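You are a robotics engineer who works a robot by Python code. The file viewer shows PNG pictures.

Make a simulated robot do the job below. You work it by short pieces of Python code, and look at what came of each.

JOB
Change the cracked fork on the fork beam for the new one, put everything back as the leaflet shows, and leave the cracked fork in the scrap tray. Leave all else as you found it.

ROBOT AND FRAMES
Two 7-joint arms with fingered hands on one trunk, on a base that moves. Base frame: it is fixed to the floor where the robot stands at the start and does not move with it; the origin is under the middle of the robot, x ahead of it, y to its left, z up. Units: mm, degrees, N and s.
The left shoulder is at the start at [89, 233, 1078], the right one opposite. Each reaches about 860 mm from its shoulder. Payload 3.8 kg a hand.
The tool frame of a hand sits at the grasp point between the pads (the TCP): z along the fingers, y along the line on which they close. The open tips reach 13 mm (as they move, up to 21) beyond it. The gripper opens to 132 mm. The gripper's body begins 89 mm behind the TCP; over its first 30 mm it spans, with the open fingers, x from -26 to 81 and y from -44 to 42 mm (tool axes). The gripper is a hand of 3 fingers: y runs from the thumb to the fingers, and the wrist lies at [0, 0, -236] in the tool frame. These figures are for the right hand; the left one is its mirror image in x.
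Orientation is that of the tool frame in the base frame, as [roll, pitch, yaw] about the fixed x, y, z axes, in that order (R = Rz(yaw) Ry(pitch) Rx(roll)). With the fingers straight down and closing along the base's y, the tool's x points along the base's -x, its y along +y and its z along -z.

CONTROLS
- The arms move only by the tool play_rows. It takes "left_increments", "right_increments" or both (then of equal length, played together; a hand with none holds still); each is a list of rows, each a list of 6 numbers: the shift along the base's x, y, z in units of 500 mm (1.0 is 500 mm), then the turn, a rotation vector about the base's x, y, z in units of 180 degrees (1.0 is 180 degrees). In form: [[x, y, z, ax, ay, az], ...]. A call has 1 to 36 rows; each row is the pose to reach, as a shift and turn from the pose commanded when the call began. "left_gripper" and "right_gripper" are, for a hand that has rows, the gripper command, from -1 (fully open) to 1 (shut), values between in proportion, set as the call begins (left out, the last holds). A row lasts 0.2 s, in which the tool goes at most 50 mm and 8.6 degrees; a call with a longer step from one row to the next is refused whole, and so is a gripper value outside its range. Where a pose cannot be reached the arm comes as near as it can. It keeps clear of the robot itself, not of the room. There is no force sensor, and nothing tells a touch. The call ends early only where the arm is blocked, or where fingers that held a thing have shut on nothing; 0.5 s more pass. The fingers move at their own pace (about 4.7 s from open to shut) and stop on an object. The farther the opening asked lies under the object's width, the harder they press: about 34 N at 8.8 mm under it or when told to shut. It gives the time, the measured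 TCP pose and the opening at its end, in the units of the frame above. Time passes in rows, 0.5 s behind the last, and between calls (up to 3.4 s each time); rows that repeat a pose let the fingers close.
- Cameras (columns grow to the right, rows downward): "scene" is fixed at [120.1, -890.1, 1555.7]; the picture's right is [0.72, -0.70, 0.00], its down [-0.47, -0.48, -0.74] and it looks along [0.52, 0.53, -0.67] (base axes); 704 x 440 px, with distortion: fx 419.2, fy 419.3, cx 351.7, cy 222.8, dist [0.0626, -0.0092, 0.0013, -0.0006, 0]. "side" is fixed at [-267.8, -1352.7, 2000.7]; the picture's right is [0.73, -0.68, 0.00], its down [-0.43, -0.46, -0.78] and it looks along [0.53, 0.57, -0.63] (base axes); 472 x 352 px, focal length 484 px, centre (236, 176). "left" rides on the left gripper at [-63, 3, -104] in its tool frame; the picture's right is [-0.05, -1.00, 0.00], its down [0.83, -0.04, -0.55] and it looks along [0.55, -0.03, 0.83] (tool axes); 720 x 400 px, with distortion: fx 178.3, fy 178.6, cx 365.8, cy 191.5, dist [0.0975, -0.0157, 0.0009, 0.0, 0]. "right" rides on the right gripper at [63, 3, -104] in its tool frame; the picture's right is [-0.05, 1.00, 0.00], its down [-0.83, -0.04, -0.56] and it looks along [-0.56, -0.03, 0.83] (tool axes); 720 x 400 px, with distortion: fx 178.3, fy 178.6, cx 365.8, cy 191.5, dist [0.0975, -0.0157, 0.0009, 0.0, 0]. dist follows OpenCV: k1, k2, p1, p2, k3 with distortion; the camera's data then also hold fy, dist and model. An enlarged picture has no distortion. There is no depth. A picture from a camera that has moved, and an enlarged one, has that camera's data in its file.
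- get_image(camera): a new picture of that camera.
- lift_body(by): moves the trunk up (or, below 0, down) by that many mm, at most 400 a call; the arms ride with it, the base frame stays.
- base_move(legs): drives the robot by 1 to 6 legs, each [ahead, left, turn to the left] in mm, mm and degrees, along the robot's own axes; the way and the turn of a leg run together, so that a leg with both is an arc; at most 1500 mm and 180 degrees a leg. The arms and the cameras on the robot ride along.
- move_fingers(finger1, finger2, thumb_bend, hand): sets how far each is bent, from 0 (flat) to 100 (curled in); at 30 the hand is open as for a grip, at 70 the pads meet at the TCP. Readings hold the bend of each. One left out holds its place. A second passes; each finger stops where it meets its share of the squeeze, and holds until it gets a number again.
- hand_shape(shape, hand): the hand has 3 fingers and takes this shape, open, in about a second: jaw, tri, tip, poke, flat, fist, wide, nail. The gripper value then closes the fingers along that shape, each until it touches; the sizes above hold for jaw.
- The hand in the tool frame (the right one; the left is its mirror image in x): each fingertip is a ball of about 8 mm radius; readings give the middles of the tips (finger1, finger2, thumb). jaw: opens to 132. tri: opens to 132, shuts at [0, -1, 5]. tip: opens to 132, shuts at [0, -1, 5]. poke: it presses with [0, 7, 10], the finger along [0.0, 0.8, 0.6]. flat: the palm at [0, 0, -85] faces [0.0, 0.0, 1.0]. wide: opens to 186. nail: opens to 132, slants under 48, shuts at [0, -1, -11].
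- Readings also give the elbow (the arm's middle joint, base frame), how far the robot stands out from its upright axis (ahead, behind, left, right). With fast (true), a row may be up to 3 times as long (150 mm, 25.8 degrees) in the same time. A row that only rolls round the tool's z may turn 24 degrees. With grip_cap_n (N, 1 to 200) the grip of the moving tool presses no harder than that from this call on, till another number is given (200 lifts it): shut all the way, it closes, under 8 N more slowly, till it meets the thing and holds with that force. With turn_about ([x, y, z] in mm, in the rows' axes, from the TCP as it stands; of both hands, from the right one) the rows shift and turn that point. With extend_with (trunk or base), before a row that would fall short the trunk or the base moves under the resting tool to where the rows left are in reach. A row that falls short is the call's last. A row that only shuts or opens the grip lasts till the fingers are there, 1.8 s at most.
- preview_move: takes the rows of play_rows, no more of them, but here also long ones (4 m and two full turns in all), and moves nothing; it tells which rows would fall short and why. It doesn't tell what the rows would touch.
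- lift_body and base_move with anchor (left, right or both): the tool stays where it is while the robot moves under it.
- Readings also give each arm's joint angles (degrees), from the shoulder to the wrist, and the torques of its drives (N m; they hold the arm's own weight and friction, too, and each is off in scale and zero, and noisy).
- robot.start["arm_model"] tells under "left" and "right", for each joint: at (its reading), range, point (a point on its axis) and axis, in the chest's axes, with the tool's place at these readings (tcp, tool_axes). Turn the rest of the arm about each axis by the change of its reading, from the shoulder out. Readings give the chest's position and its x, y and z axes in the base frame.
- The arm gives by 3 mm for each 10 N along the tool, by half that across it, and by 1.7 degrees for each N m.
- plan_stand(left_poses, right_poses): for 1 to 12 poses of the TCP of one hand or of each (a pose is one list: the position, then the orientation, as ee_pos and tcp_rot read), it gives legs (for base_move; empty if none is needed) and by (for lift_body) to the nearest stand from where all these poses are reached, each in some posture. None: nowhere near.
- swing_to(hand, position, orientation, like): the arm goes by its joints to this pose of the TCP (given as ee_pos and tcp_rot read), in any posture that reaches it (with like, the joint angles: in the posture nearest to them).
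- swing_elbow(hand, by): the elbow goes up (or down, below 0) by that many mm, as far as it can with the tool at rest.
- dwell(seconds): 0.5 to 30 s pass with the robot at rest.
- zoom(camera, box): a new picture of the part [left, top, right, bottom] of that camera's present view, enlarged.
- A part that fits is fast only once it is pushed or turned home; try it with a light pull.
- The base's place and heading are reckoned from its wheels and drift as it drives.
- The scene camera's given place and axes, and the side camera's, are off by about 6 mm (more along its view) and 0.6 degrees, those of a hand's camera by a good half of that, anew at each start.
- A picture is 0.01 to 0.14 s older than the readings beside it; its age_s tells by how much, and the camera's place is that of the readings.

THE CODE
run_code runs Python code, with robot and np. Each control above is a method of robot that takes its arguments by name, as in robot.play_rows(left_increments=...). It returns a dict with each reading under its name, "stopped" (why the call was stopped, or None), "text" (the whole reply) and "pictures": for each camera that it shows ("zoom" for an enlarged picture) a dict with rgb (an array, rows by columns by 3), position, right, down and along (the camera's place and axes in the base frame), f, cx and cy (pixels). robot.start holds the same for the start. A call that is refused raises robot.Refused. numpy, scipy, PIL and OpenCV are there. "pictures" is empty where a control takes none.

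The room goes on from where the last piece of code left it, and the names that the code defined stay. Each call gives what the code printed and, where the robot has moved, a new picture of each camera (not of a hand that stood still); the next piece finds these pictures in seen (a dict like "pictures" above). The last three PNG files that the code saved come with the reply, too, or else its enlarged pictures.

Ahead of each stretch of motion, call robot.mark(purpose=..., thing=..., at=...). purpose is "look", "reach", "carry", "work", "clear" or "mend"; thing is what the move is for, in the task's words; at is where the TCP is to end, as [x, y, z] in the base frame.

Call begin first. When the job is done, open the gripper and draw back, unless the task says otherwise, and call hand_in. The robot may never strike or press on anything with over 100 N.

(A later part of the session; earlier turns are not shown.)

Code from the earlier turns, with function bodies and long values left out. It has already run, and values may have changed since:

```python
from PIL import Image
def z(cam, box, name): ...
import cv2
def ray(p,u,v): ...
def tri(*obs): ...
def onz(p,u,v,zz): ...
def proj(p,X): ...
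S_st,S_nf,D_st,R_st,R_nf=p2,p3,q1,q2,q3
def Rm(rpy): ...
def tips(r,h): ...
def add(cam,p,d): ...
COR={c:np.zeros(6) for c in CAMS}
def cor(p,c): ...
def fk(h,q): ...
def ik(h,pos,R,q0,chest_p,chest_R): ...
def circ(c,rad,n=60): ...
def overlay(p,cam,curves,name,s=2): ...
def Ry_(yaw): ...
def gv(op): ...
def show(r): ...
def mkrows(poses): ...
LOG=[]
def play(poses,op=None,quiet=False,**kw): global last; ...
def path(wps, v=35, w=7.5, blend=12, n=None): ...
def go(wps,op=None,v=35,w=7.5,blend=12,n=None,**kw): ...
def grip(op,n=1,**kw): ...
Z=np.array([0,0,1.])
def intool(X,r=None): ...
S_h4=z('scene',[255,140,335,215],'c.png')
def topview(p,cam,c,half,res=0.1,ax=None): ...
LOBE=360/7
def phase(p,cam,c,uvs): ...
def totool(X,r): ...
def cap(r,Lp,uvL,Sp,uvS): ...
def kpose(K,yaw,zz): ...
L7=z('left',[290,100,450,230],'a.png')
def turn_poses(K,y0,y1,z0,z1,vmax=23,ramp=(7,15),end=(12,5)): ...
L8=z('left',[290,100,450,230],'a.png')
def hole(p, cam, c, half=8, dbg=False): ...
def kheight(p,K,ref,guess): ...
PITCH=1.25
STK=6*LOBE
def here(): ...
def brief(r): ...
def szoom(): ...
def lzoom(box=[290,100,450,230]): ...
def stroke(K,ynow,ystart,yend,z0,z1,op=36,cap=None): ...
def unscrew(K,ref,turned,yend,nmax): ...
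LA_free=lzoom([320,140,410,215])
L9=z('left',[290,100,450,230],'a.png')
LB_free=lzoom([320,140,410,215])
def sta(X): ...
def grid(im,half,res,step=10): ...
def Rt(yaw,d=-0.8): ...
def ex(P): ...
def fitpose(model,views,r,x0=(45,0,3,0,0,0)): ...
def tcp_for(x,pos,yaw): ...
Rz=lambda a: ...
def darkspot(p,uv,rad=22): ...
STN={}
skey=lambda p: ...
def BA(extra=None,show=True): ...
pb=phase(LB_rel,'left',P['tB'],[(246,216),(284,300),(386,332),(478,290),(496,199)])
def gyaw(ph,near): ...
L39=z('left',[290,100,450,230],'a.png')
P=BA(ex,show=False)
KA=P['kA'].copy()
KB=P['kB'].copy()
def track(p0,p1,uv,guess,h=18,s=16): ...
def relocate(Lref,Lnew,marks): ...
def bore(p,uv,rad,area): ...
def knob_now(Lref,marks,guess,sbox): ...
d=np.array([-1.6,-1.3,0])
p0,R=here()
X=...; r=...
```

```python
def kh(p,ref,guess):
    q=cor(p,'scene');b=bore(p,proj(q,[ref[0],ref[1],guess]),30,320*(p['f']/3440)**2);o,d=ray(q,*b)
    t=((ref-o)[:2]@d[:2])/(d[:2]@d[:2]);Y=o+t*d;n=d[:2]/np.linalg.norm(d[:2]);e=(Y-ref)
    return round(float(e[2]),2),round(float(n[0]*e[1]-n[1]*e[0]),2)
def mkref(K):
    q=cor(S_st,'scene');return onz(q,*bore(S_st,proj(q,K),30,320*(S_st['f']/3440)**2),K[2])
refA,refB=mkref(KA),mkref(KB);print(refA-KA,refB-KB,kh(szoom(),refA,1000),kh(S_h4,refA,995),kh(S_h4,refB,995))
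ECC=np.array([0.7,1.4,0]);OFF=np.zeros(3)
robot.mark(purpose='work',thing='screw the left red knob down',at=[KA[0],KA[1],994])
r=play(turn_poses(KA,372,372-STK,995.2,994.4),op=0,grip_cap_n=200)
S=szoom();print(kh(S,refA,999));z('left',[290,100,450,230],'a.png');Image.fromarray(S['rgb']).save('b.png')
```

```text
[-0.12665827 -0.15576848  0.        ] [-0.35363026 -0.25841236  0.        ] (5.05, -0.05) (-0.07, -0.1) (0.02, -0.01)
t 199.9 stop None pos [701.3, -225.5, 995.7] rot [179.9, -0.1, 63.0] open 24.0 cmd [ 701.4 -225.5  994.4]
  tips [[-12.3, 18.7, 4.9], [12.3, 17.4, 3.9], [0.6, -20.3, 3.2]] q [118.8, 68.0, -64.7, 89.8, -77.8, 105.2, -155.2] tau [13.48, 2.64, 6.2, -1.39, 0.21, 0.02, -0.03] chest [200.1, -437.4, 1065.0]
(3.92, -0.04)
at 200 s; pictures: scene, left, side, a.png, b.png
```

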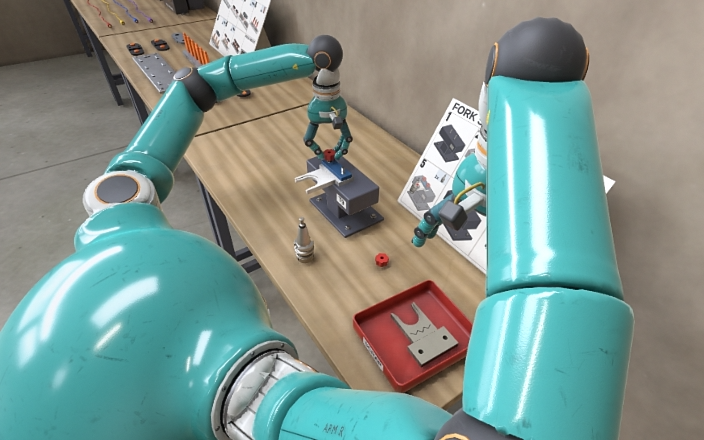

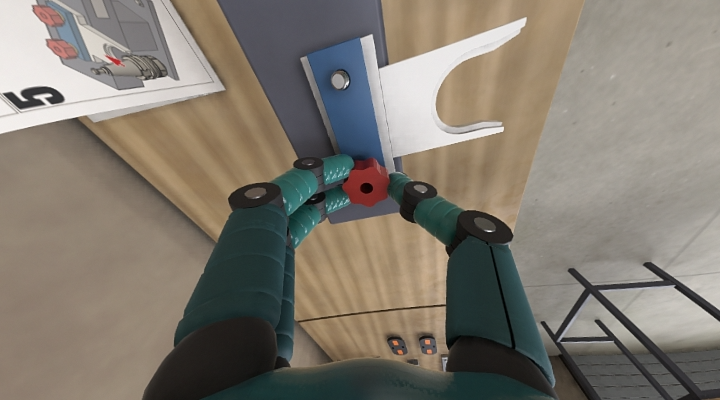

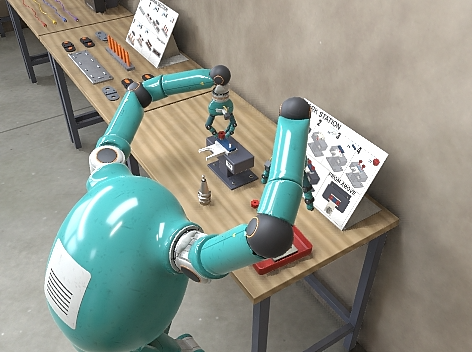

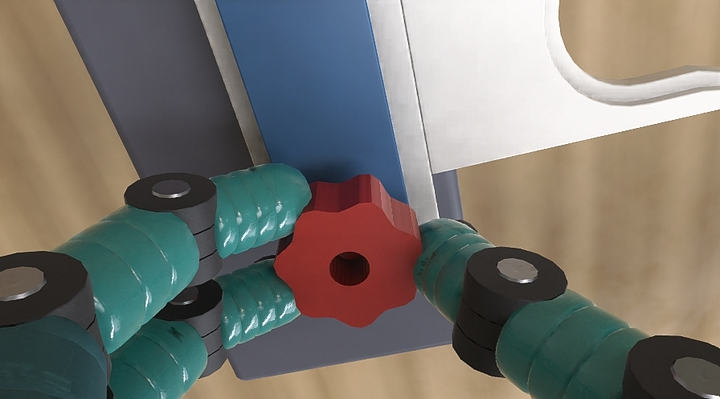

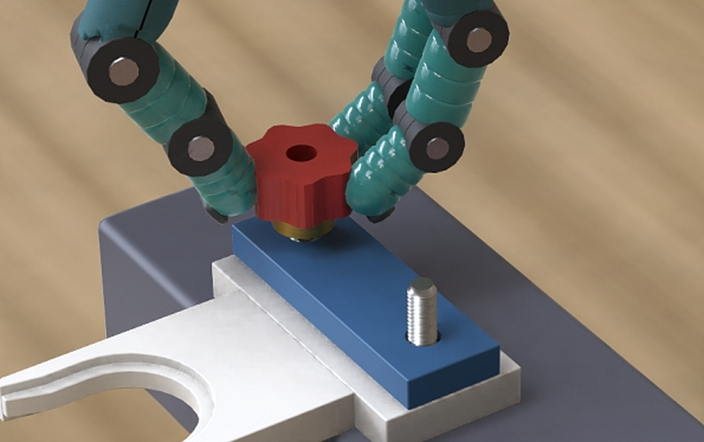

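```python
ECC=np.array([0,0.6,0])
def screw(K,ref,h,n):
    for i in range(n):
        h1=h-STK/360*PITCH
        stroke(K,372-STK,372,372-STK,994.0+h,994.0+h1-0.3)
        S=szoom();m=kh(S,ref,995+h1);print('expected',round(h1,2),'seen',m);h=h1
        if abs(m[0]-h1)>0.4: break
    z('left',[290,100,450,230],'a.png');Image.fromarray(S['rgb']).save('b.png');return h
hA=screw(KA,refA,3.93,3)
```

```text
back (204.6, None, [703.1, -225.8, 998.3], [-179.9, -0.1, 11.8], 36.9, 149.9, -0.01)
 turn (209.2, None, [701.8, -225.6, 998.0], [-179.9, 0.1, 63.1], 23.3, -155.2, -0.06)
expected 2.86 seen (2.88, -0.04)
 back (213.7, None, [701.2, -224.7, 998.0], [-179.5, -0.1, 12.0], 36.2, 150.3, 0.04)
 turn (218.3, None, [699.5, -226.3, 994.9], [-180.0, 0.2, 63.4], 22.5, -154.6, -0.03)
expected 1.79 seen (1.84, -0.01)
 back (223.0, None, [702.9, -224.1, 996.3], [-179.7, -0.1, 12.1], 37.3, 150.4, -0.02)
 turn (227.7, None, [702.2, -225.3, 994.6], [-180.0, 0.0, 63.0], 24.9, -155.5, -0.05)
expected 0.72 seen (0.71, -0.0)
at 228 s; pictures: scene, side, a.png, b.png
```

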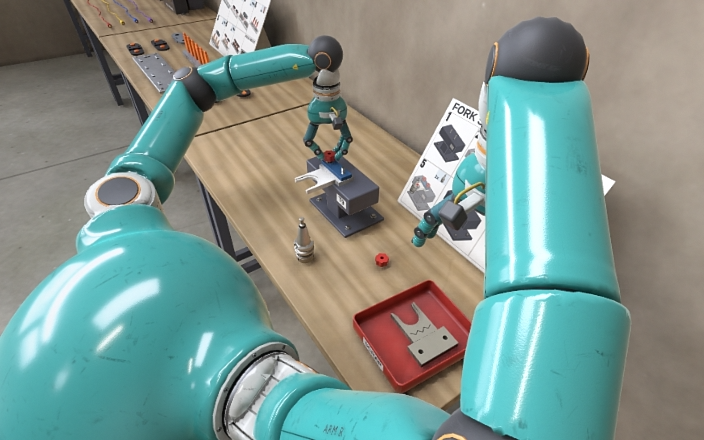

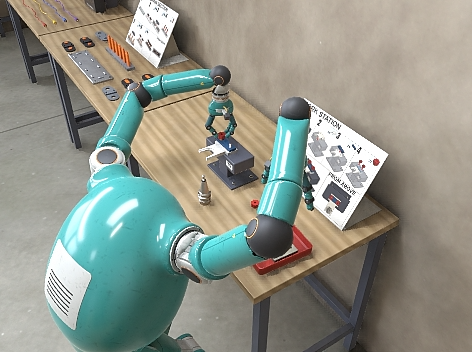

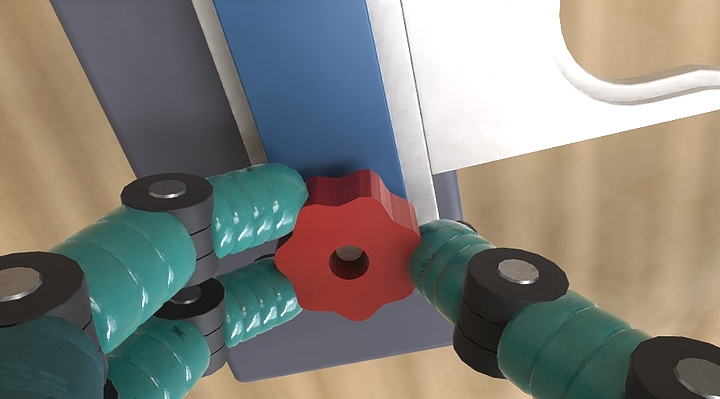

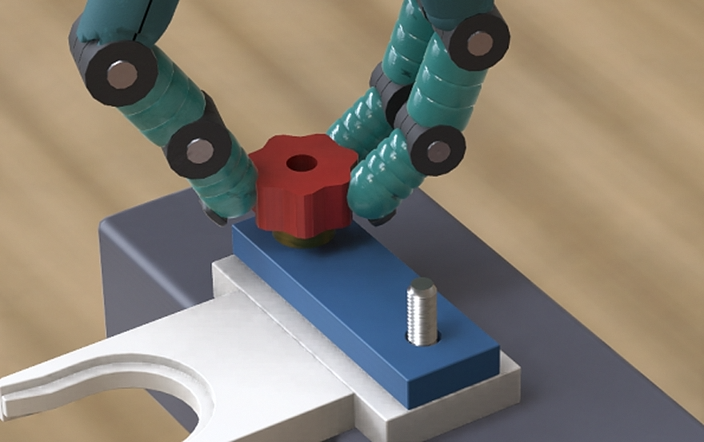

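```python
def lobe_phase(L,K,ztop):
    q=cor(L,'left');c=onz(q,*bore(L,(349,262),45,1100),ztop);im=topview(L,'left',c,20,0.1).astype(float)
    red=((im[...,0]>1.35*im[...,1])&(im[...,0]>1.35*im[...,2])).astype('f4')
    away=np.arctan2(*(c-q['position'])[1::-1]);a=away+np.radians(np.linspace(-LOBE/2-LOBE/2,LOBE,120,endpoint=False));rr=np.arange(10,18,0.1)
    R_=np.array([cv2.remap(red,(200+rr*10*np.cos(t)-.5).astype('f4')[None],(200-rr*10*np.sin(t)-.5).astype('f4')[None],cv2.INTER_LINEAR).sum() for t in a])
    return round(float(np.degrees(np.angle(((R_-R_.mean())*np.exp(7j*a)).sum()))/7),1)
print('orig',lobe_phase(L7,KA,995))
r=stroke(KA,372-STK,372,372-208,994.7,993.8);y=372-208
L=z('left',[290,100,450,230],'a.png');print(y,lobe_phase(L,KA,995),r['left_joint torques'])
S=z('scene',[305,135,365,185],'b.png')
```

```text
orig 3.0
 back (232.3, None, [701.2, -224.1, 996.2], [-179.8, 0.0, 12.4], 35.6, 150.6, 0.03)
 turn (236.1, None, [703.0, -227.0, 993.7], [179.9, 0.3, 163.8], 23.5, -54.8, -0.05)
164 23.0 [13.65, 5.2, 6.53, -1.91, -0.21, 0.87, -0.05]
at 236 s; pictures: scene, left, side, a.png, b.png
```

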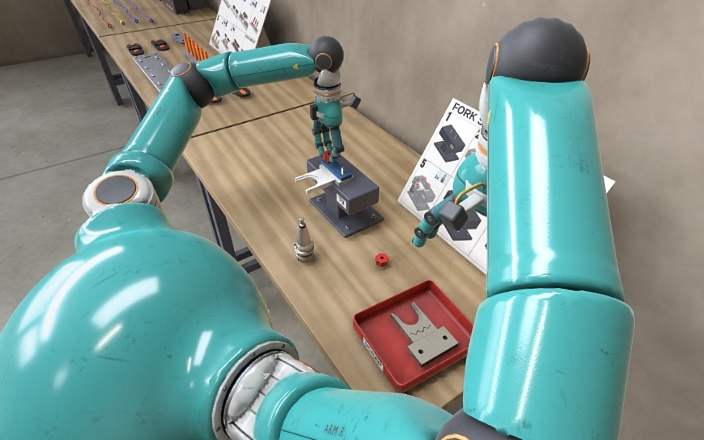

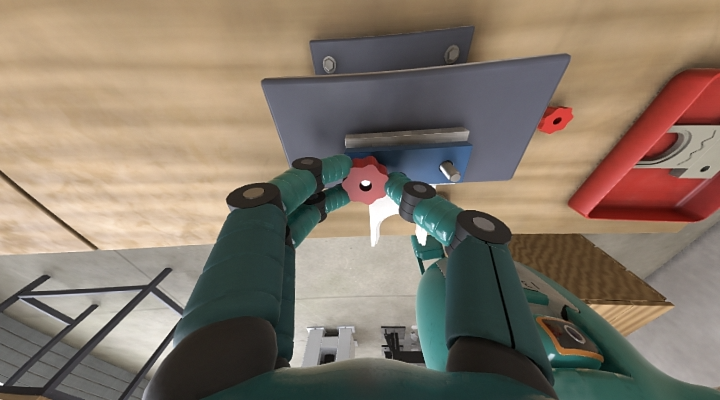

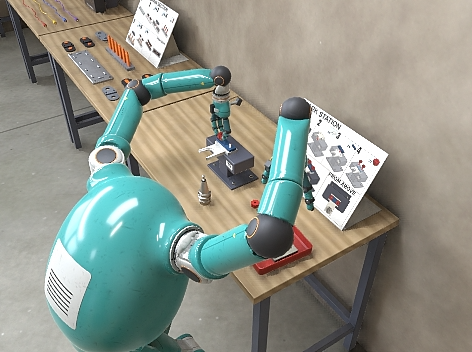

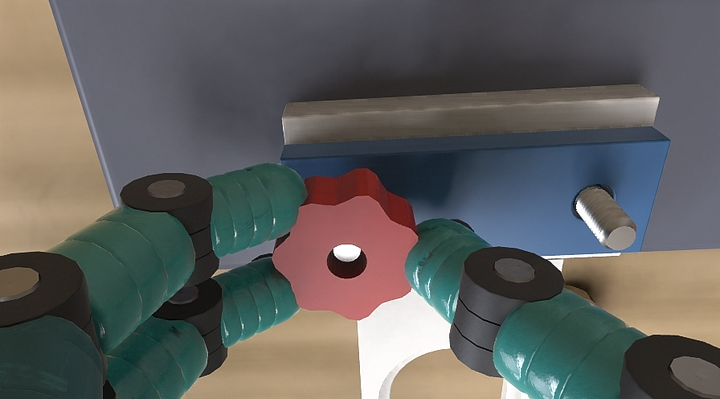

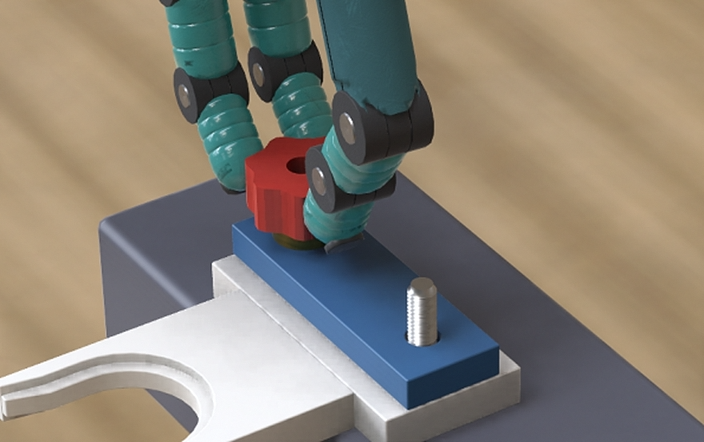

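```python
def tighten(K,y,zz,nmax=5,step=12,lim=0.3):
    ph0=lobe_phase(lzoom(),K,995)
    for i in range(nmax):
        r=play([kpose(K,y-step/2,zz),kpose(K,y-step,zz)],quiet=True);y-=step
        L=z('left',[290,100,450,230],'a.png');ph=lobe_phase(L,K,995);d=(ph0-ph+15)%LOBE-15;ph0=ph
        print(y,'knob turned',round(d,1),'phase',ph,brief(r))
        if r['stopped'] or r['left_joint torques'][6]<-lim or d<step*0.4: break
    z('scene',[305,135,365,185],'b.png');return y
y=tighten(KA,y,993.8)
```

```text
152 knob turned 11.7 phase 11.3 (236.9, None, [702.8, -226.9, 993.8], [-179.8, 0.1, 151.7], 23.5, -67.2, -0.04)
140 knob turned 12.0 phase -0.7 (237.7, None, [702.5, -226.7, 993.8], [-180.0, 0.0, 139.8], 23.5, -79.0, -0.06)
128 knob turned 11.9 phase -12.6 (238.4, None, [701.8, -226.0, 994.1], [179.9, 0.0, 127.6], 23.5, -90.8, -0.07)
116 knob turned 12.0 phase -24.6 (239.2, None, [701.6, -225.7, 993.9], [-179.8, 0.3, 115.6], 23.5, -102.9, -0.04)
104 knob turned 10.5 phase 16.3 (240.0, None, [701.4, -227.0, 993.3], [-179.9, -0.1, 104.0], 23.5, -114.4, -0.19)
at 240 s; pictures: scene, left, side, a.png, b.png
```

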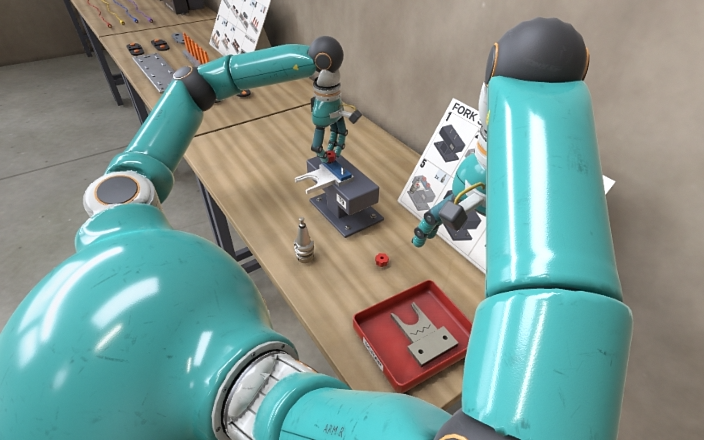

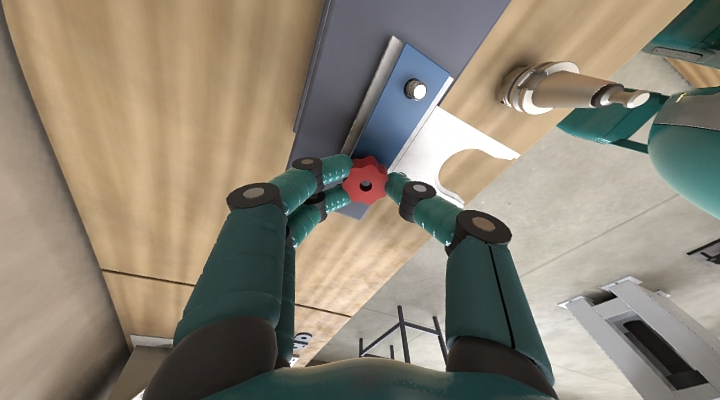

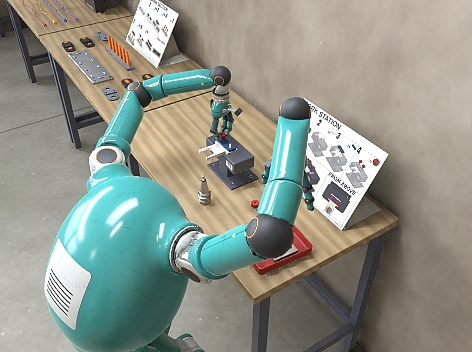

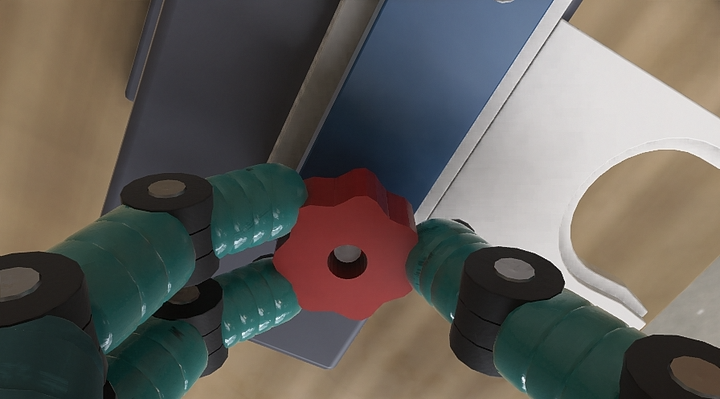

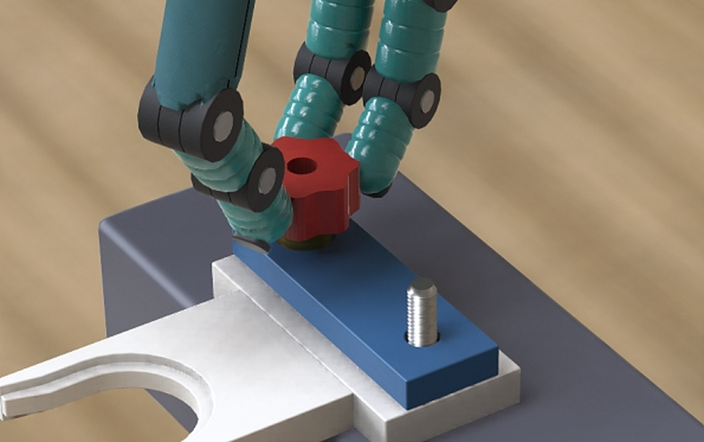

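```python
y=tighten(KA,y,993.8,nmax=3,step=10,lim=0.45)
print(kh(szoom(),refA,995))
```

```text
94 knob turned 9.2 phase 7.1 (240.7, None, [701.4, -226.8, 993.2], [180.0, -0.1, 94.1], 23.5, -124.1, -0.22)
84 knob turned 8.6 phase -1.5 (241.4, None, [701.2, -226.5, 993.2], [-179.9, 0.2, 84.4], 23.5, -134.1, -0.31)
74 knob turned 8.8 phase -10.3 (242.0, None, [701.7, -224.3, 992.5], [179.9, 0.2, 74.8], 23.5, -143.7, -0.38)
(-0.32, -0.01)
at 242 s; pictures: scene, left, side, a.png, b.png
```

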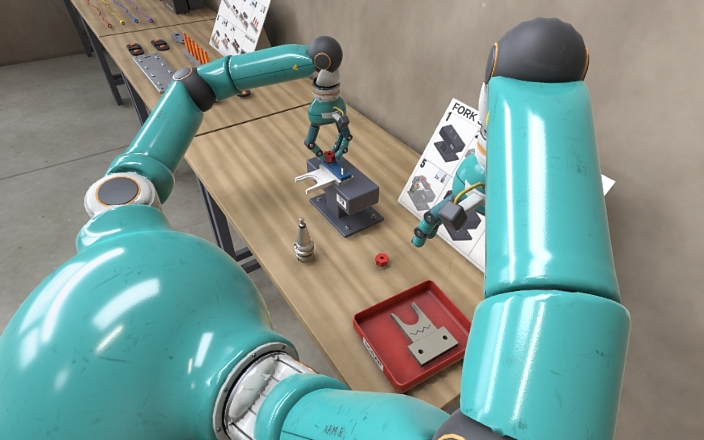

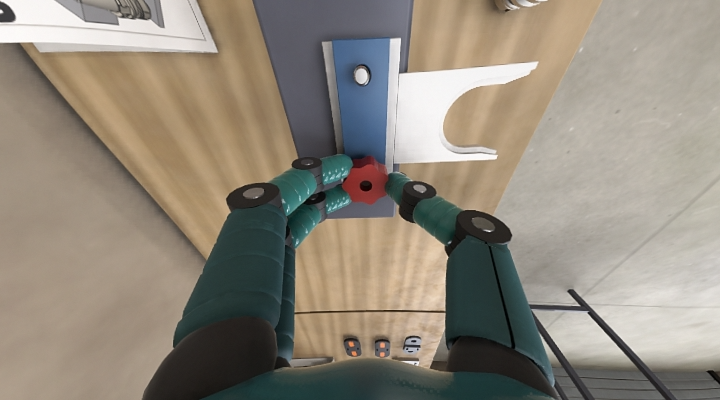

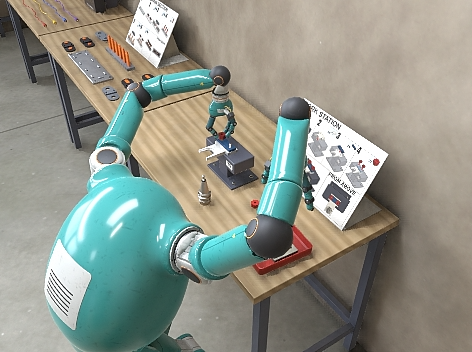

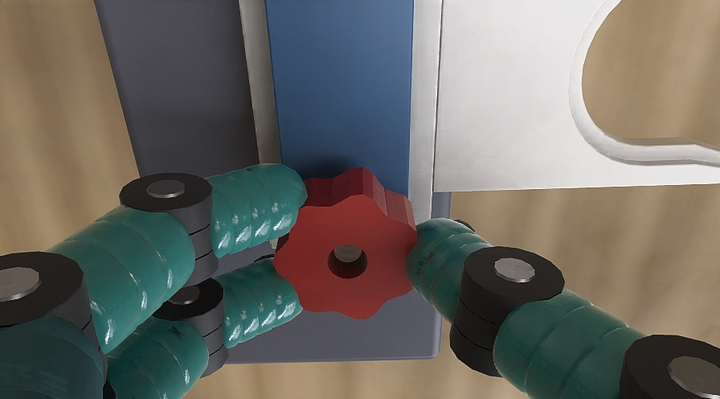

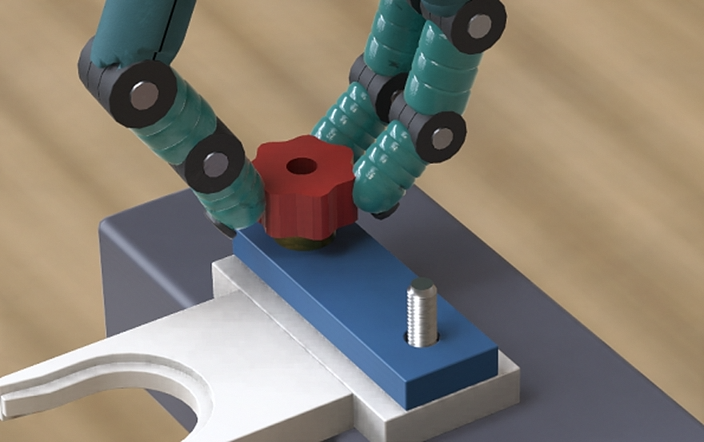

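```python
w=lambda a:round((a+LOBE/2)%LOBE-LOBE/2,1)
print('A first stroke',lobe_phase(L8,KA,996),w(3.0+220.8))
print('B before',lobe_phase(L9,KB,995))
def ph2(L,uv,ztop):
    global bore
    b0=bore;bore=lambda *a:np.array(uv)
    try: return lobe_phase(L,None,ztop)
    finally: bore=b0
print('A free',ph2(LA_free,bore(LA_free,(368,237),70,3100),1002),w(3+1462.3),'B free',ph2(LB_free,bore(LB_free,(368,237),70,3100),1001),w(3+1462))
print([(l[0]['time'],l[0]['left_joint torques'][6]) for l in LOG[5:32]])
```

```text
A first stroke 14.3 18.1
B before 2.5
A free 16.9 25.3 B free 21.6 25.0
[(20.5, 0.07), (21.7, 0.0), (24.5, 0.1), (28.9, 0.03), (33.6, 0.12), (38.1, -0.03), (42.7, 0.11), (47.3, 0.0), (51.9, 0.1), (56.6, 0.07), (61.3, 0.08), (66.0, 0.08), (67.2, 0.03), (71.6, 0.01), (75.8, 0.07), (80.2, 0.03), (85.0, 0.08), (89.6, 0.01), (94.2, 0.07), (98.9, 0.05), (103.5, 0.1), (108.2, 0.06), (112.9, 0.05), (113.7, -0.02), (118.1, 0.02), (119.1, 0.01), (122.2, 0.09)]
at 242 s; pictures: none, as the robot has not moved
```

```python
p0,R=here()
robot.mark(purpose='clear',thing='left red knob',at=list(p0+Z*30))
yB=gyaw(pb[0],255);GB=np.array([*P['tB'][:2],841.5])
play([here()],op=40,quiet=True,grip_cap_n=25)
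robot.mark(purpose='reach',thing='right red knob on the bench',at=list(GB))
pp=path([(p0+Z*22,74),(p0+[-3,-20,42],105),([660,-425,1010],215),(GB+Z*80,yB),(GB+Z*6,yB)],v=40,w=8.2,blend=6)+[(GB+Z*d,Ry_(yB)) for d in (2,0)]
print(len(pp),robot.preview_move(left_increments=mkrows(pp[:-6]))['text'])
r=play(pp);r45=r
L45=z('left',[320,140,410,215],'a.png');print(r['left_elbow'])
```

```text
28 every row is in reach
left fingertips at the last pose, as now bent (base frame): [[635.0, -426.0, 943.0], [623.0, -447.0, 943.0], [679.0, -463.0, 944.0]]
t 249.1 stop None pos [650.4, -459.1, 842.4] rot [-179.4, 0.2, -105.7] open 40.8 cmd [ 650.6 -460.1  841.5]
  tips [[-12.2, 27.6, 4.5], [11.6, 28.3, 4.1], [0.4, -29.2, 4.5]] q [128.7, 37.9, -93.6, 91.7, -76.2, 75.3, 63.0] tau [15.77, 3.54, 6.43, -1.55, 0.02, -0.11, 0.08] chest [199.6, -438.7, 1063.0]
[561.1, -179.2, 1148.6]
at 249 s; pictures: scene, left, side, a.png
```

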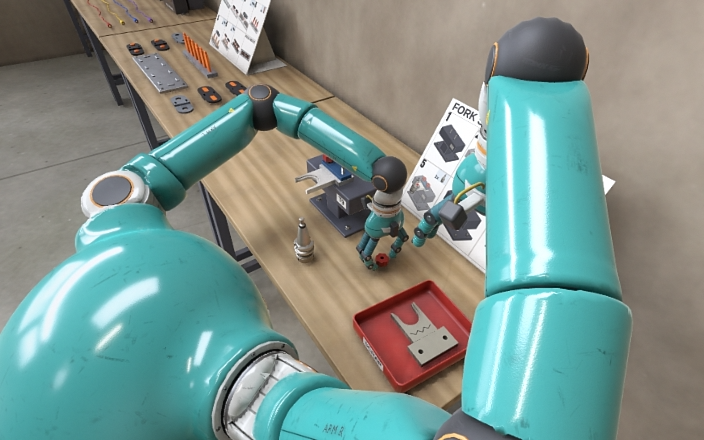

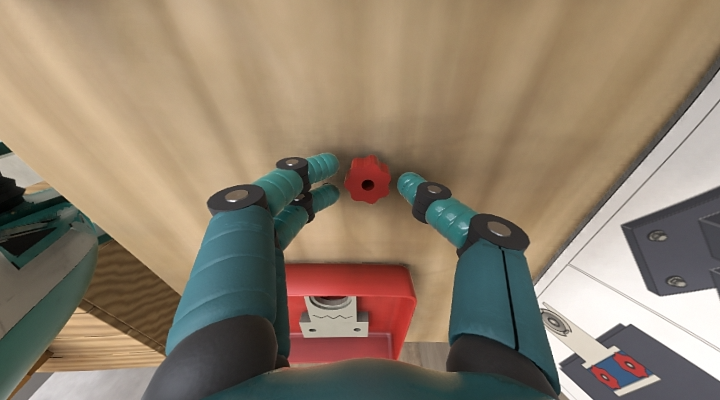

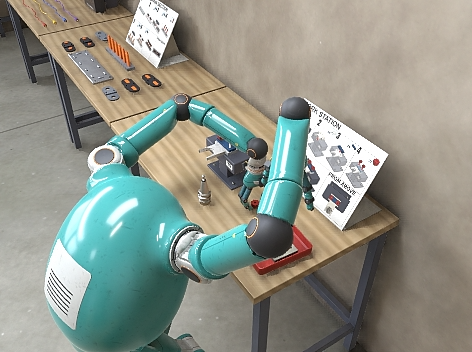

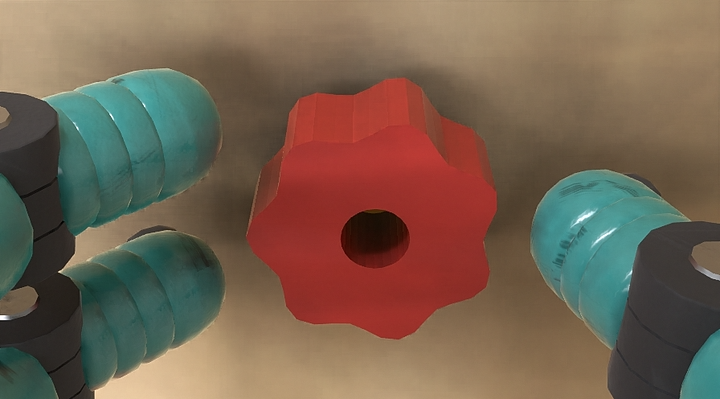

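```python
r=play([here()]*3,op=0);r46=r
ECC=np.array([0.3,1.2,0]);T,_=kpose(KB,370,1014.5)
robot.mark(purpose='carry',thing='right red knob onto its stud',at=[KB[0],KB[1],999])
if 20<r['left_opening']<30:
    pp=path([(GB+Z*80,yB+10),([660,-425,1025],310),(T+Z*24,368),(T+Z*2,370)],v=36,w=8,blend=8)+[(T,Ry_(370))]
    r=play(pp);r47=r
L47=z('left',[290,100,450,230],'a.png');S47=z('scene',[310,135,370,190],'b.png')
```

```text
t 250.9 stop None pos [650.1, -459.3, 842.4] rot [-179.4, 0.2, -105.7] open 25.3 cmd [ 650.6 -460.1  841.5]
  tips [[-12.6, 19.5, 4.9], [12.0, 17.9, 3.6], [0.2, -19.5, 3.3]] q [128.7, 37.9, -93.6, 91.7, -76.2, 75.3, 63.0] tau [15.78, 4.19, 6.44, -1.87, 0.07, -0.03, 0.03] chest [199.6, -438.7, 1063.0]
t 254.8 stop None pos [692.8, -284.5, 1014.4] rot [-179.7, 0.1, 9.9] open 24.8 cmd [ 692.  -283.8 1014.5]
  tips [[-12.6, 19.5, 4.9], [12.0, 17.9, 3.6], [0.2, -19.5, 3.3]] q [148.1, 62.4, -104.1, 88.5, -58.6, 87.8, 151.1] tau [13.61, 1.31, 6.05, -3.19, 0.07, -0.08, -0.02] chest [200.2, -438.4, 1066.3]
at 255 s; pictures: scene, left, side, a.png, b.png
```

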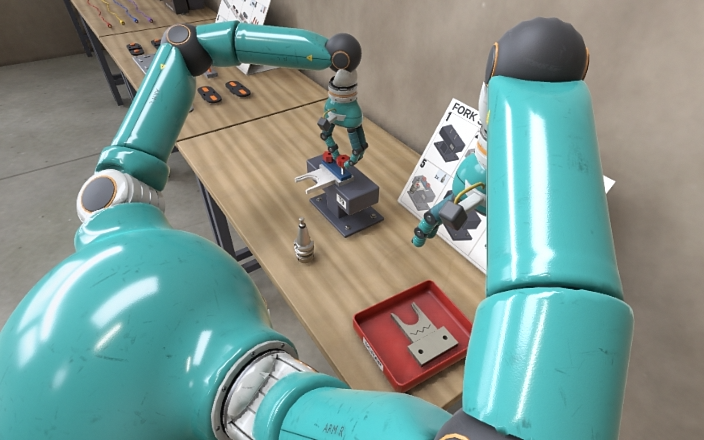

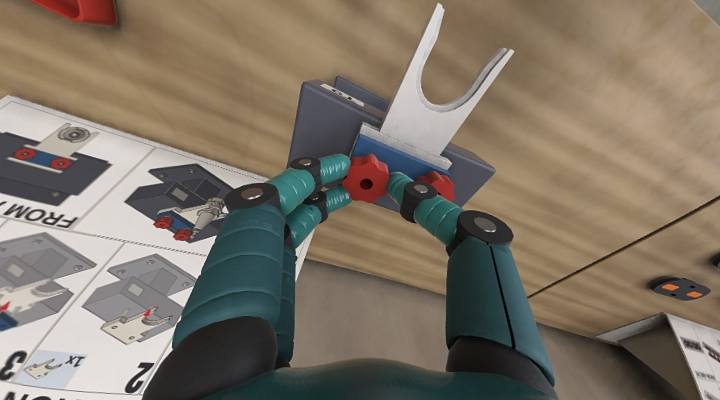

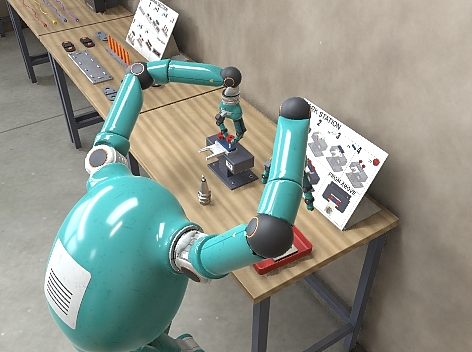

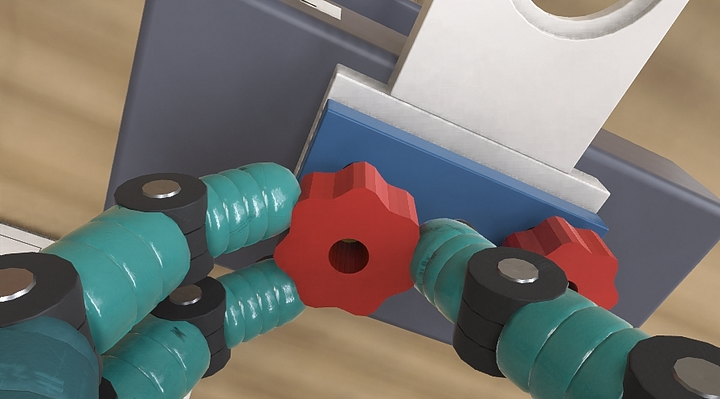

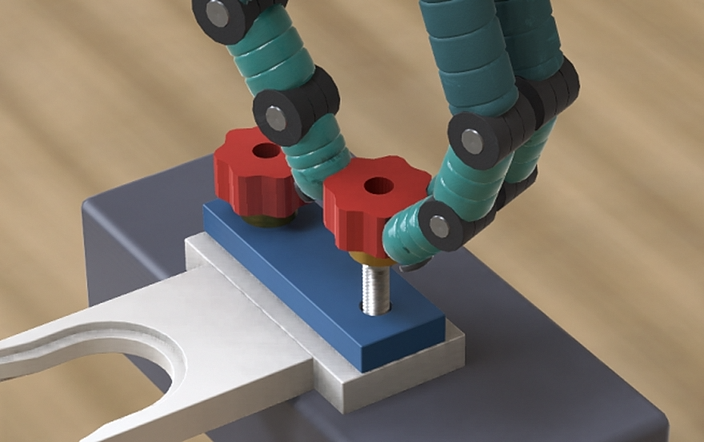

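```python
a=bore(L47,(349,256),45,1100);b=bore(S47,(378,186),30,330)
add('left',L47,dict(k2=tuple(a),wFB=(335,71),wFA=(610,194),vFB=(328,110),vFA=(608,230)))
add('scene',S47,dict(k2=tuple(b),wFB=(344,383),wFA=(185,238),vFB=(361,347),vFA=(203,203)))
ex0=ex
def ex2(P): return ex0(P)+[(P[n][2]-P['ofFA'][2]+0.1)/0.2 for n in('wFB','wFA','mFA','nFA','nFB')]+[(P[n][2]-P['barFA'][2]+0.15)/0.2 for n in('vFB','vFA','zFA','zRB')]
P=BA(ex2,show=False);KA=P['kA'].copy();KB=P['kB'].copy();C=(KA+KB)/2*[1,1,0];refA,refB=mkref(KA),mkref(KB)
print(STN[skey(L47)].round(2),[(n,sta(P[n])) for n in('sB','k2','wFA','wFB','vFA','vFB')],P['k2']-P['sB'])
```

```text
[-0.44  0.09  0.02 -0.03 -0.06 -0.01] [('sB', array([  0.1, -30.2, 989.3])), ('k2', array([   0.2,  -31.8, 1015.4])), ('wFA', array([-21.4,  45.3, 962. ])), ('wFB', array([-21.8, -45.5, 962. ])), ('vFA', array([-13.9,  45.9, 971.7])), ('vFB', array([-14.4, -44.1, 971.6]))] [-0.16881707 -1.62595032 26.15795322]
at 255 s; pictures: none, as the robot has not moved
```

```python
p0,R=here();T=p0+[0.2,1.5,0]
r=play([(T-Z*d,R) for d in (1,3,4.5,6)]);r48=r
MK=['wFB','wFA','vFB','vFA'];SB=[310,135,370,190]
X=knob_now(L47,MK,P['sB']+Z*21,SB);print((X-P['sB']).round(2))
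```

```text
t 256.0 stop None pos [693.0, -281.8, 1009.2] rot [-179.8, 0.1, 9.8] open 24.8 cmd [ 692.2 -282.3 1008.5]
  tips [[-12.6, 19.5, 4.9], [12.2, 16.9, 4.4], [0.2, -19.5, 3.3]] q [147.7, 63.1, -104.2, 89.4, -59.0, 87.2, 151.1] tau [11.72, 0.77, 4.72, -3.12, -0.11, -0.01, -0.01] chest [200.0, -438.5, 1066.4]
  reloc ['wFB', 'wFA', 'vFB', 'vFA'] [ 0.32  0.22 -1.65 -0.02  0.15 -0.  ] 8.7
  px [349.  257.1] [368.5 195.8] miss [0.1, 0.1] cam [ 630.7 -297.9 1112.5]
[-1.44  1.28 21.98]
at 256 s; pictures: scene, left, side, a.png, b.png
```

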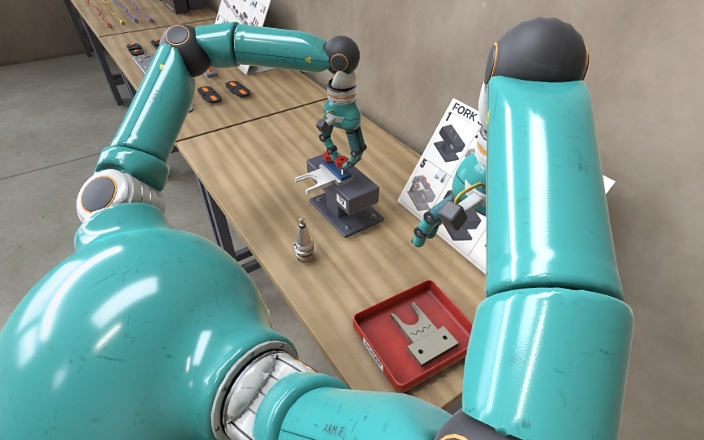

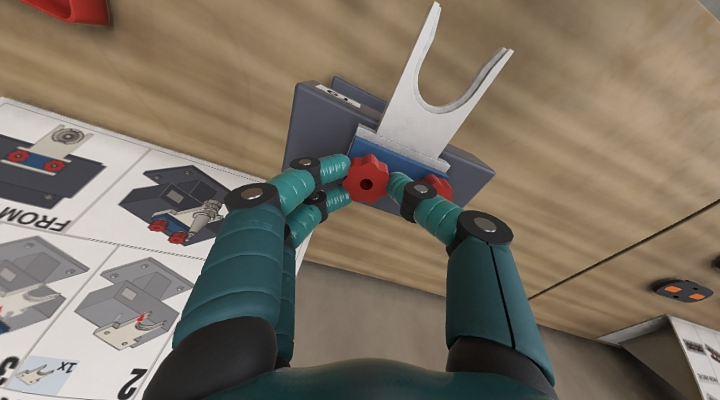

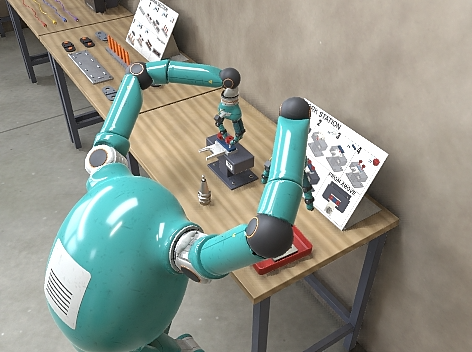

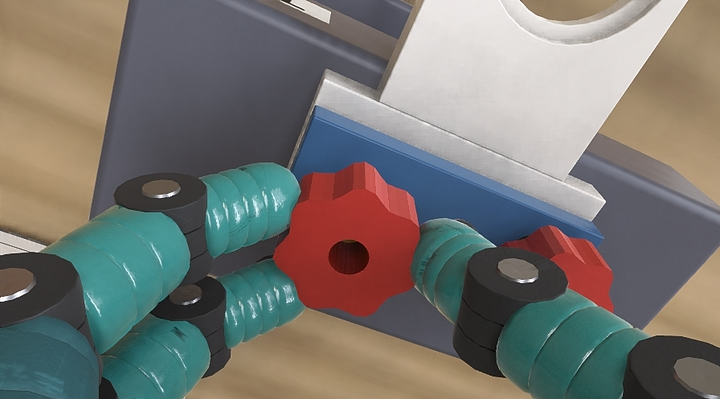

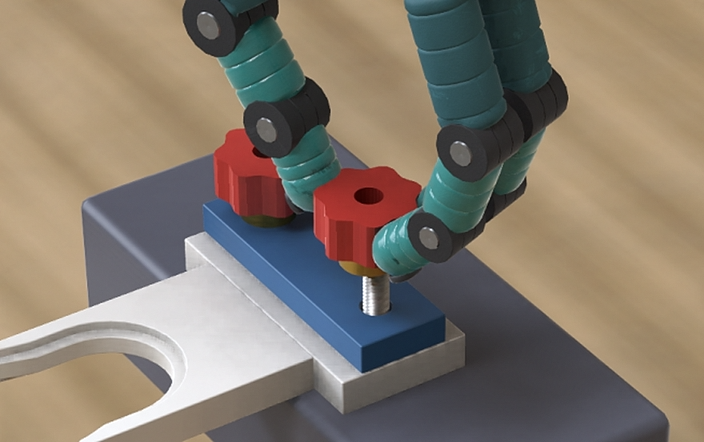

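```python
p0,R=here();d=np.array([1.2,-1.2,0])
r=play([(p0+d*0.5+Z*0.7,R),(p0+d+Z*0.7,R),(p0+d-Z*0.5,R)])
X=knob_now(L47,MK,P['sB']+Z*21,SB);e=X-P['sB'];print(e.round(2))
if np.hypot(*e[:2])<1.1 and e[2]<22:
    p0,R=here()
    r=play([(p0-Z*d,R) for d in (1.5,3.5,6)])
    X=knob_now(L47,MK,P['sB']+Z*15,SB);e=X-P['sB'];print(e.round(2))
    if e[2]<17:
        r=play([(p0-Z*d,R) for d in (8,9.8,10.8)])
        X=knob_now(L47,MK,P['sB']+Z*11,SB);e=X-P['sB'];print(e.round(2))
```

```text
t 256.8 stop None pos [694.2, -283.9, 1007.6] rot [-179.7, 0.1, 9.8] open 24.7 cmd [ 693.4 -283.5 1008. ]
  tips [[-12.6, 19.5, 4.9], [12.2, 16.9, 4.4], [0.2, -19.5, 3.3]] q [147.4, 62.6, -104.2, 89.1, -59.1, 87.0, 151.1] tau [13.84, 1.3, 5.66, -3.03, 0.05, -0.1, 0.06] chest [200.2, -438.4, 1066.3]
  reloc ['wFB', 'wFA', 'vFB', 'vFA'] [ 0.09  0.4  -0.72 -0.05  0.06 -0.04] 3.9
  px [349.2 256.1] [377.  204.8] miss [0.1, 0.1] cam [ 632.4 -299.3 1110.3]
[ 0.45 -0.24 18.69]
t 257.7 stop None pos [693.1, -283.4, 1003.0] rot [-179.7, 0.1, 9.9] open 24.7 cmd [ 693.4 -283.5 1002. ]
  tips [[-12.6, 19.5, 4.9], [12.2, 16.9, 4.4], [0.2, -19.5, 3.3]] q [147.1, 62.9, -104.3, 89.8, -59.4, 86.4, 151.4] tau [13.9, 1.33, 5.84, -3.23, 0.09, -0.07, 0.04] chest [200.3, -438.4, 1066.3]
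  reloc ['wFB', 'wFA', 'vFB', 'vFA'] [ 0.07  0.99 -0.83 -0.14  0.05  0.01] 8.7
  px [349.1 256.1] [374.2 218.9] miss [0.1, 0.1] cam [ 631.5 -299.  1105.2]
[-0.13  0.37 13.78]
t 258.4 stop None pos [693.0, -283.7, 998.0] rot [-179.8, 0.1, 9.9] open 24.8 cmd [ 693.4 -283.5  997.2]
  tips [[-11.9, 18.9, 4.8], [12.2, 16.9, 4.4], [0.2, -19.5, 3.3]] q [146.7, 62.9, -104.4, 90.1, -59.7, 85.8, 151.6] tau [12.78, 0.99, 5.66, -2.51, 0.35, 0.05, -0.02] chest [200.4, -438.4, 1066.3]
  reloc ['wFB', 'wFA', 'vFB', 'vFA'] [-0.15  0.57 -1.14 -0.04  0.07 -0.15] 12.0
  px [349.9 257.3] [375.3 229.6] miss [0.2, 0.2] cam [ 632.1 -298.6 1101.2]
[0.89 0.85 9.42]
at 258 s; pictures: scene, left, side, a.png, b.png
```

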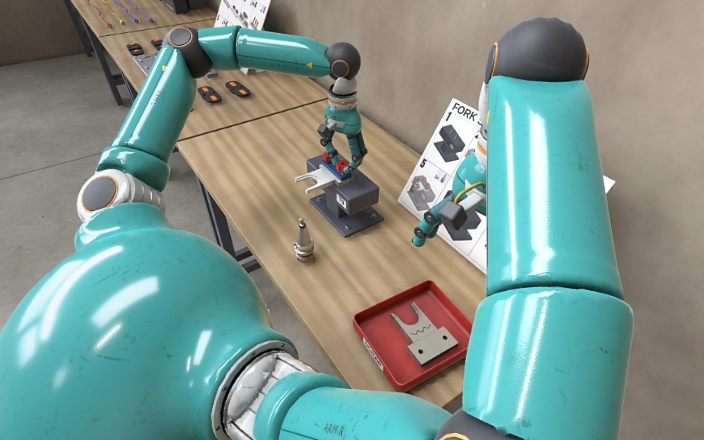

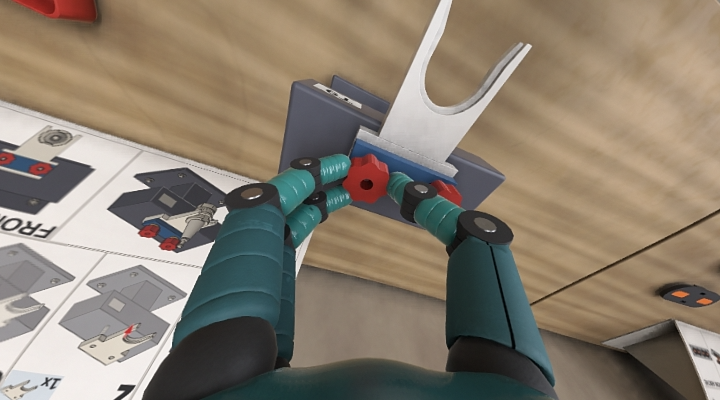

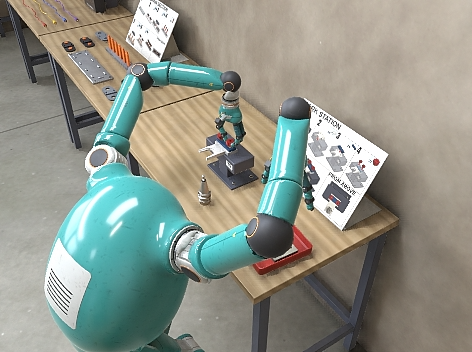

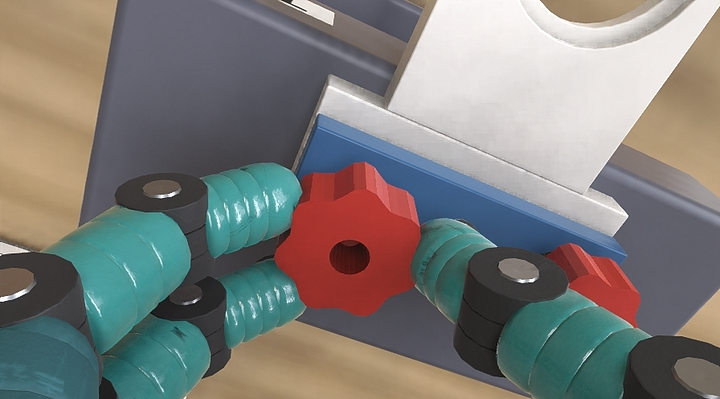

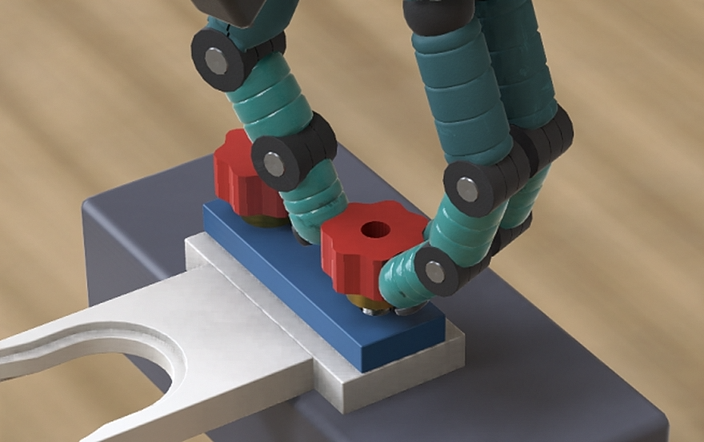

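```python
print(kh(szoom(),refB,1000))
ECC=np.array([-0.2,0.9,0]);OFF=np.array([0.4,0.2,0])
robot.mark(purpose='work',thing='screw the right red knob down',at=[KB[0],KB[1],994.5])
r=play(turn_poses(KB,370,372-STK,997.0,996.0),op=0,grip_cap_n=200)
S=szoom();m=kh(S,refB,999);print(m);Image.fromarray(S['rgb']).save('b.png')
def screw(K,ref,h,n):
    for i in range(n):
        h1=h-STK/360*PITCH
        stroke(K,372-STK,372,372-STK,994.5+h,994.5+h1-0.2,op=35)
        S=szoom();m=kh(S,ref,995+h1);print('expected',round(h1,2),'seen',m);h=h1
        if abs(m[0]-h1)>0.4: break
    z('left',[290,100,450,230],'a.png');Image.fromarray(S['rgb']).save('b.png');return h
if abs(m[0]-3.95)<0.35:
    ECC=np.array([0,0.6,0]);hB=screw(KB,refB,m[0],3)
```

```text
(5.01, 0.04)
t 262.1 stop None pos [692.1, -282.0, 997.6] rot [180.0, -0.2, 63.1] open 24.8 cmd [ 692.2 -284.1  996. ]
  tips [[-11.3, 19.3, 3.8], [12.2, 16.9, 4.4], [0.2, -19.5, 3.3]] q [125.2, 62.5, -71.5, 90.6, -74.4, 101.7, -148.3] tau [14.0, 0.96, 6.82, -1.41, 0.46, -0.53, -0.04] chest [200.3, -438.1, 1065.9]
(3.94, 0.04)
 back (266.6, None, [691.9, -283.4, 998.0], [-179.9, 0.2, 12.0], 34.8, 153.3, 0.06)
 turn (271.0, None, [690.3, -283.3, 996.4], [-180.0, 0.1, 63.3], 22.6, -148.1, -0.03)
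expected 2.87 seen (2.83, 0.06)
 back (275.7, None, [692.0, -285.2, 996.6], [-179.7, -0.1, 12.1], 34.9, 154.0, 0.05)
 turn (280.3, None, [692.9, -284.2, 995.7], [-179.9, -0.1, 63.1], 23.4, -148.1, -0.02)
expected 1.8 seen (1.77, 0.04)
 back (284.9, None, [693.1, -283.6, 996.2], [-179.8, 0.3, 12.0], 35.4, 153.7, 0.02)
 turn (289.5, None, [692.0, -283.2, 994.0], [180.0, -0.1, 63.2], 23.6, -148.0, -0.05)
expected 0.73 seen (0.69, 0.04)
at 289 s; pictures: scene, left, side, a.png, b.png
```

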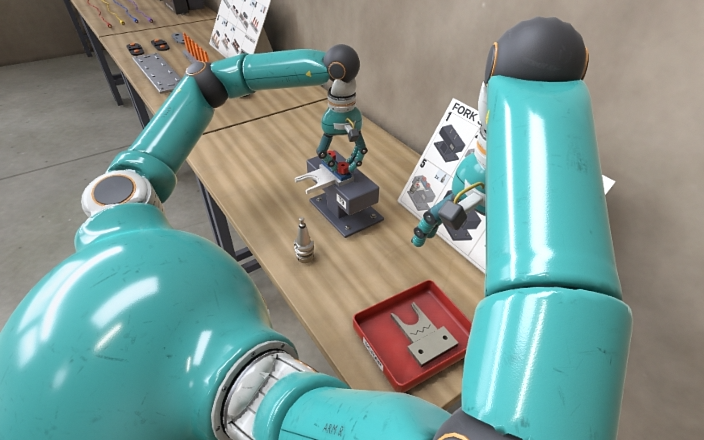

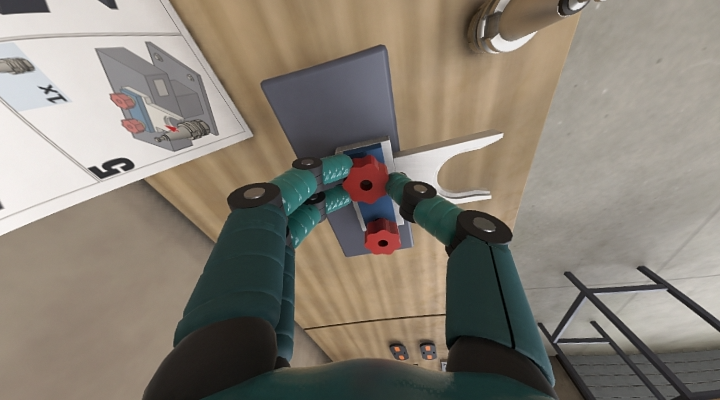

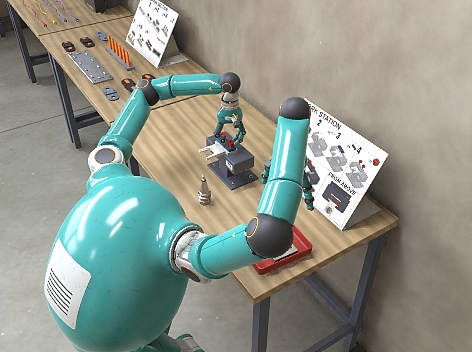

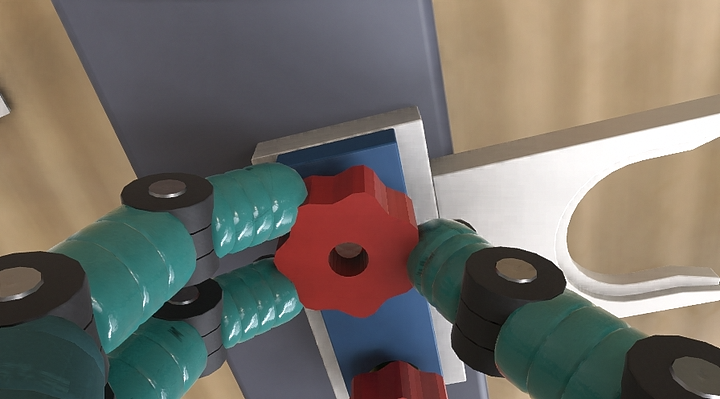

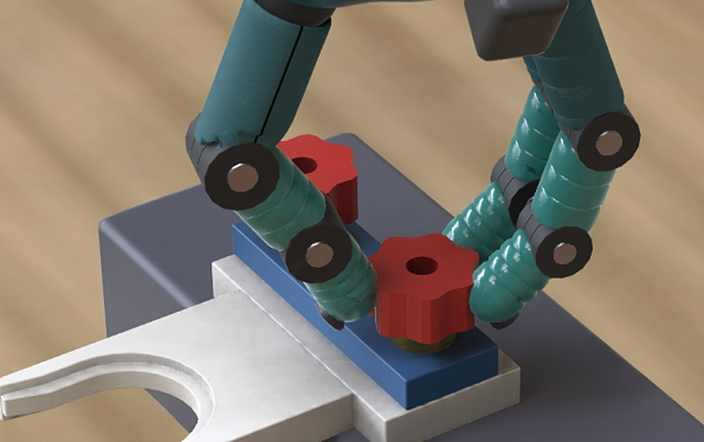

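```python
r=stroke(KB,372-STK,372,88,995.3,994.4,op=35);y=88
print(lobe_phase(lzoom(),KB,995))
t=r['left_joint torques'][6]
if t>-0.38: y=tighten(KB,y,994.3,nmax=1,step=float(np.clip(round((t+0.42)/0.008),6,20)),lim=0.4)
print(kh(szoom(),refB,995))
z('scene',[305,135,365,185],'b.png');LkA=z('left',[320,200,420,275],'c.png')
```

```text
back (294.1, None, [692.5, -283.4, 995.3], [-179.8, 0.0, 11.9], 34.7, 154.0, 0.04)
 turn (298.5, None, [691.9, -282.9, 993.3], [-179.7, -0.1, 88.0], 25.1, -123.6, -0.15)
7.3
68.0 knob turned 13.9 phase -6.6 (299.2, None, [692.3, -282.4, 992.1], [-179.9, -0.2, 68.3], 24.9, -143.0, -0.3)
(-0.31, 0.01)
at 299 s; pictures: scene, left, side, a.png, b.png, c.png
```

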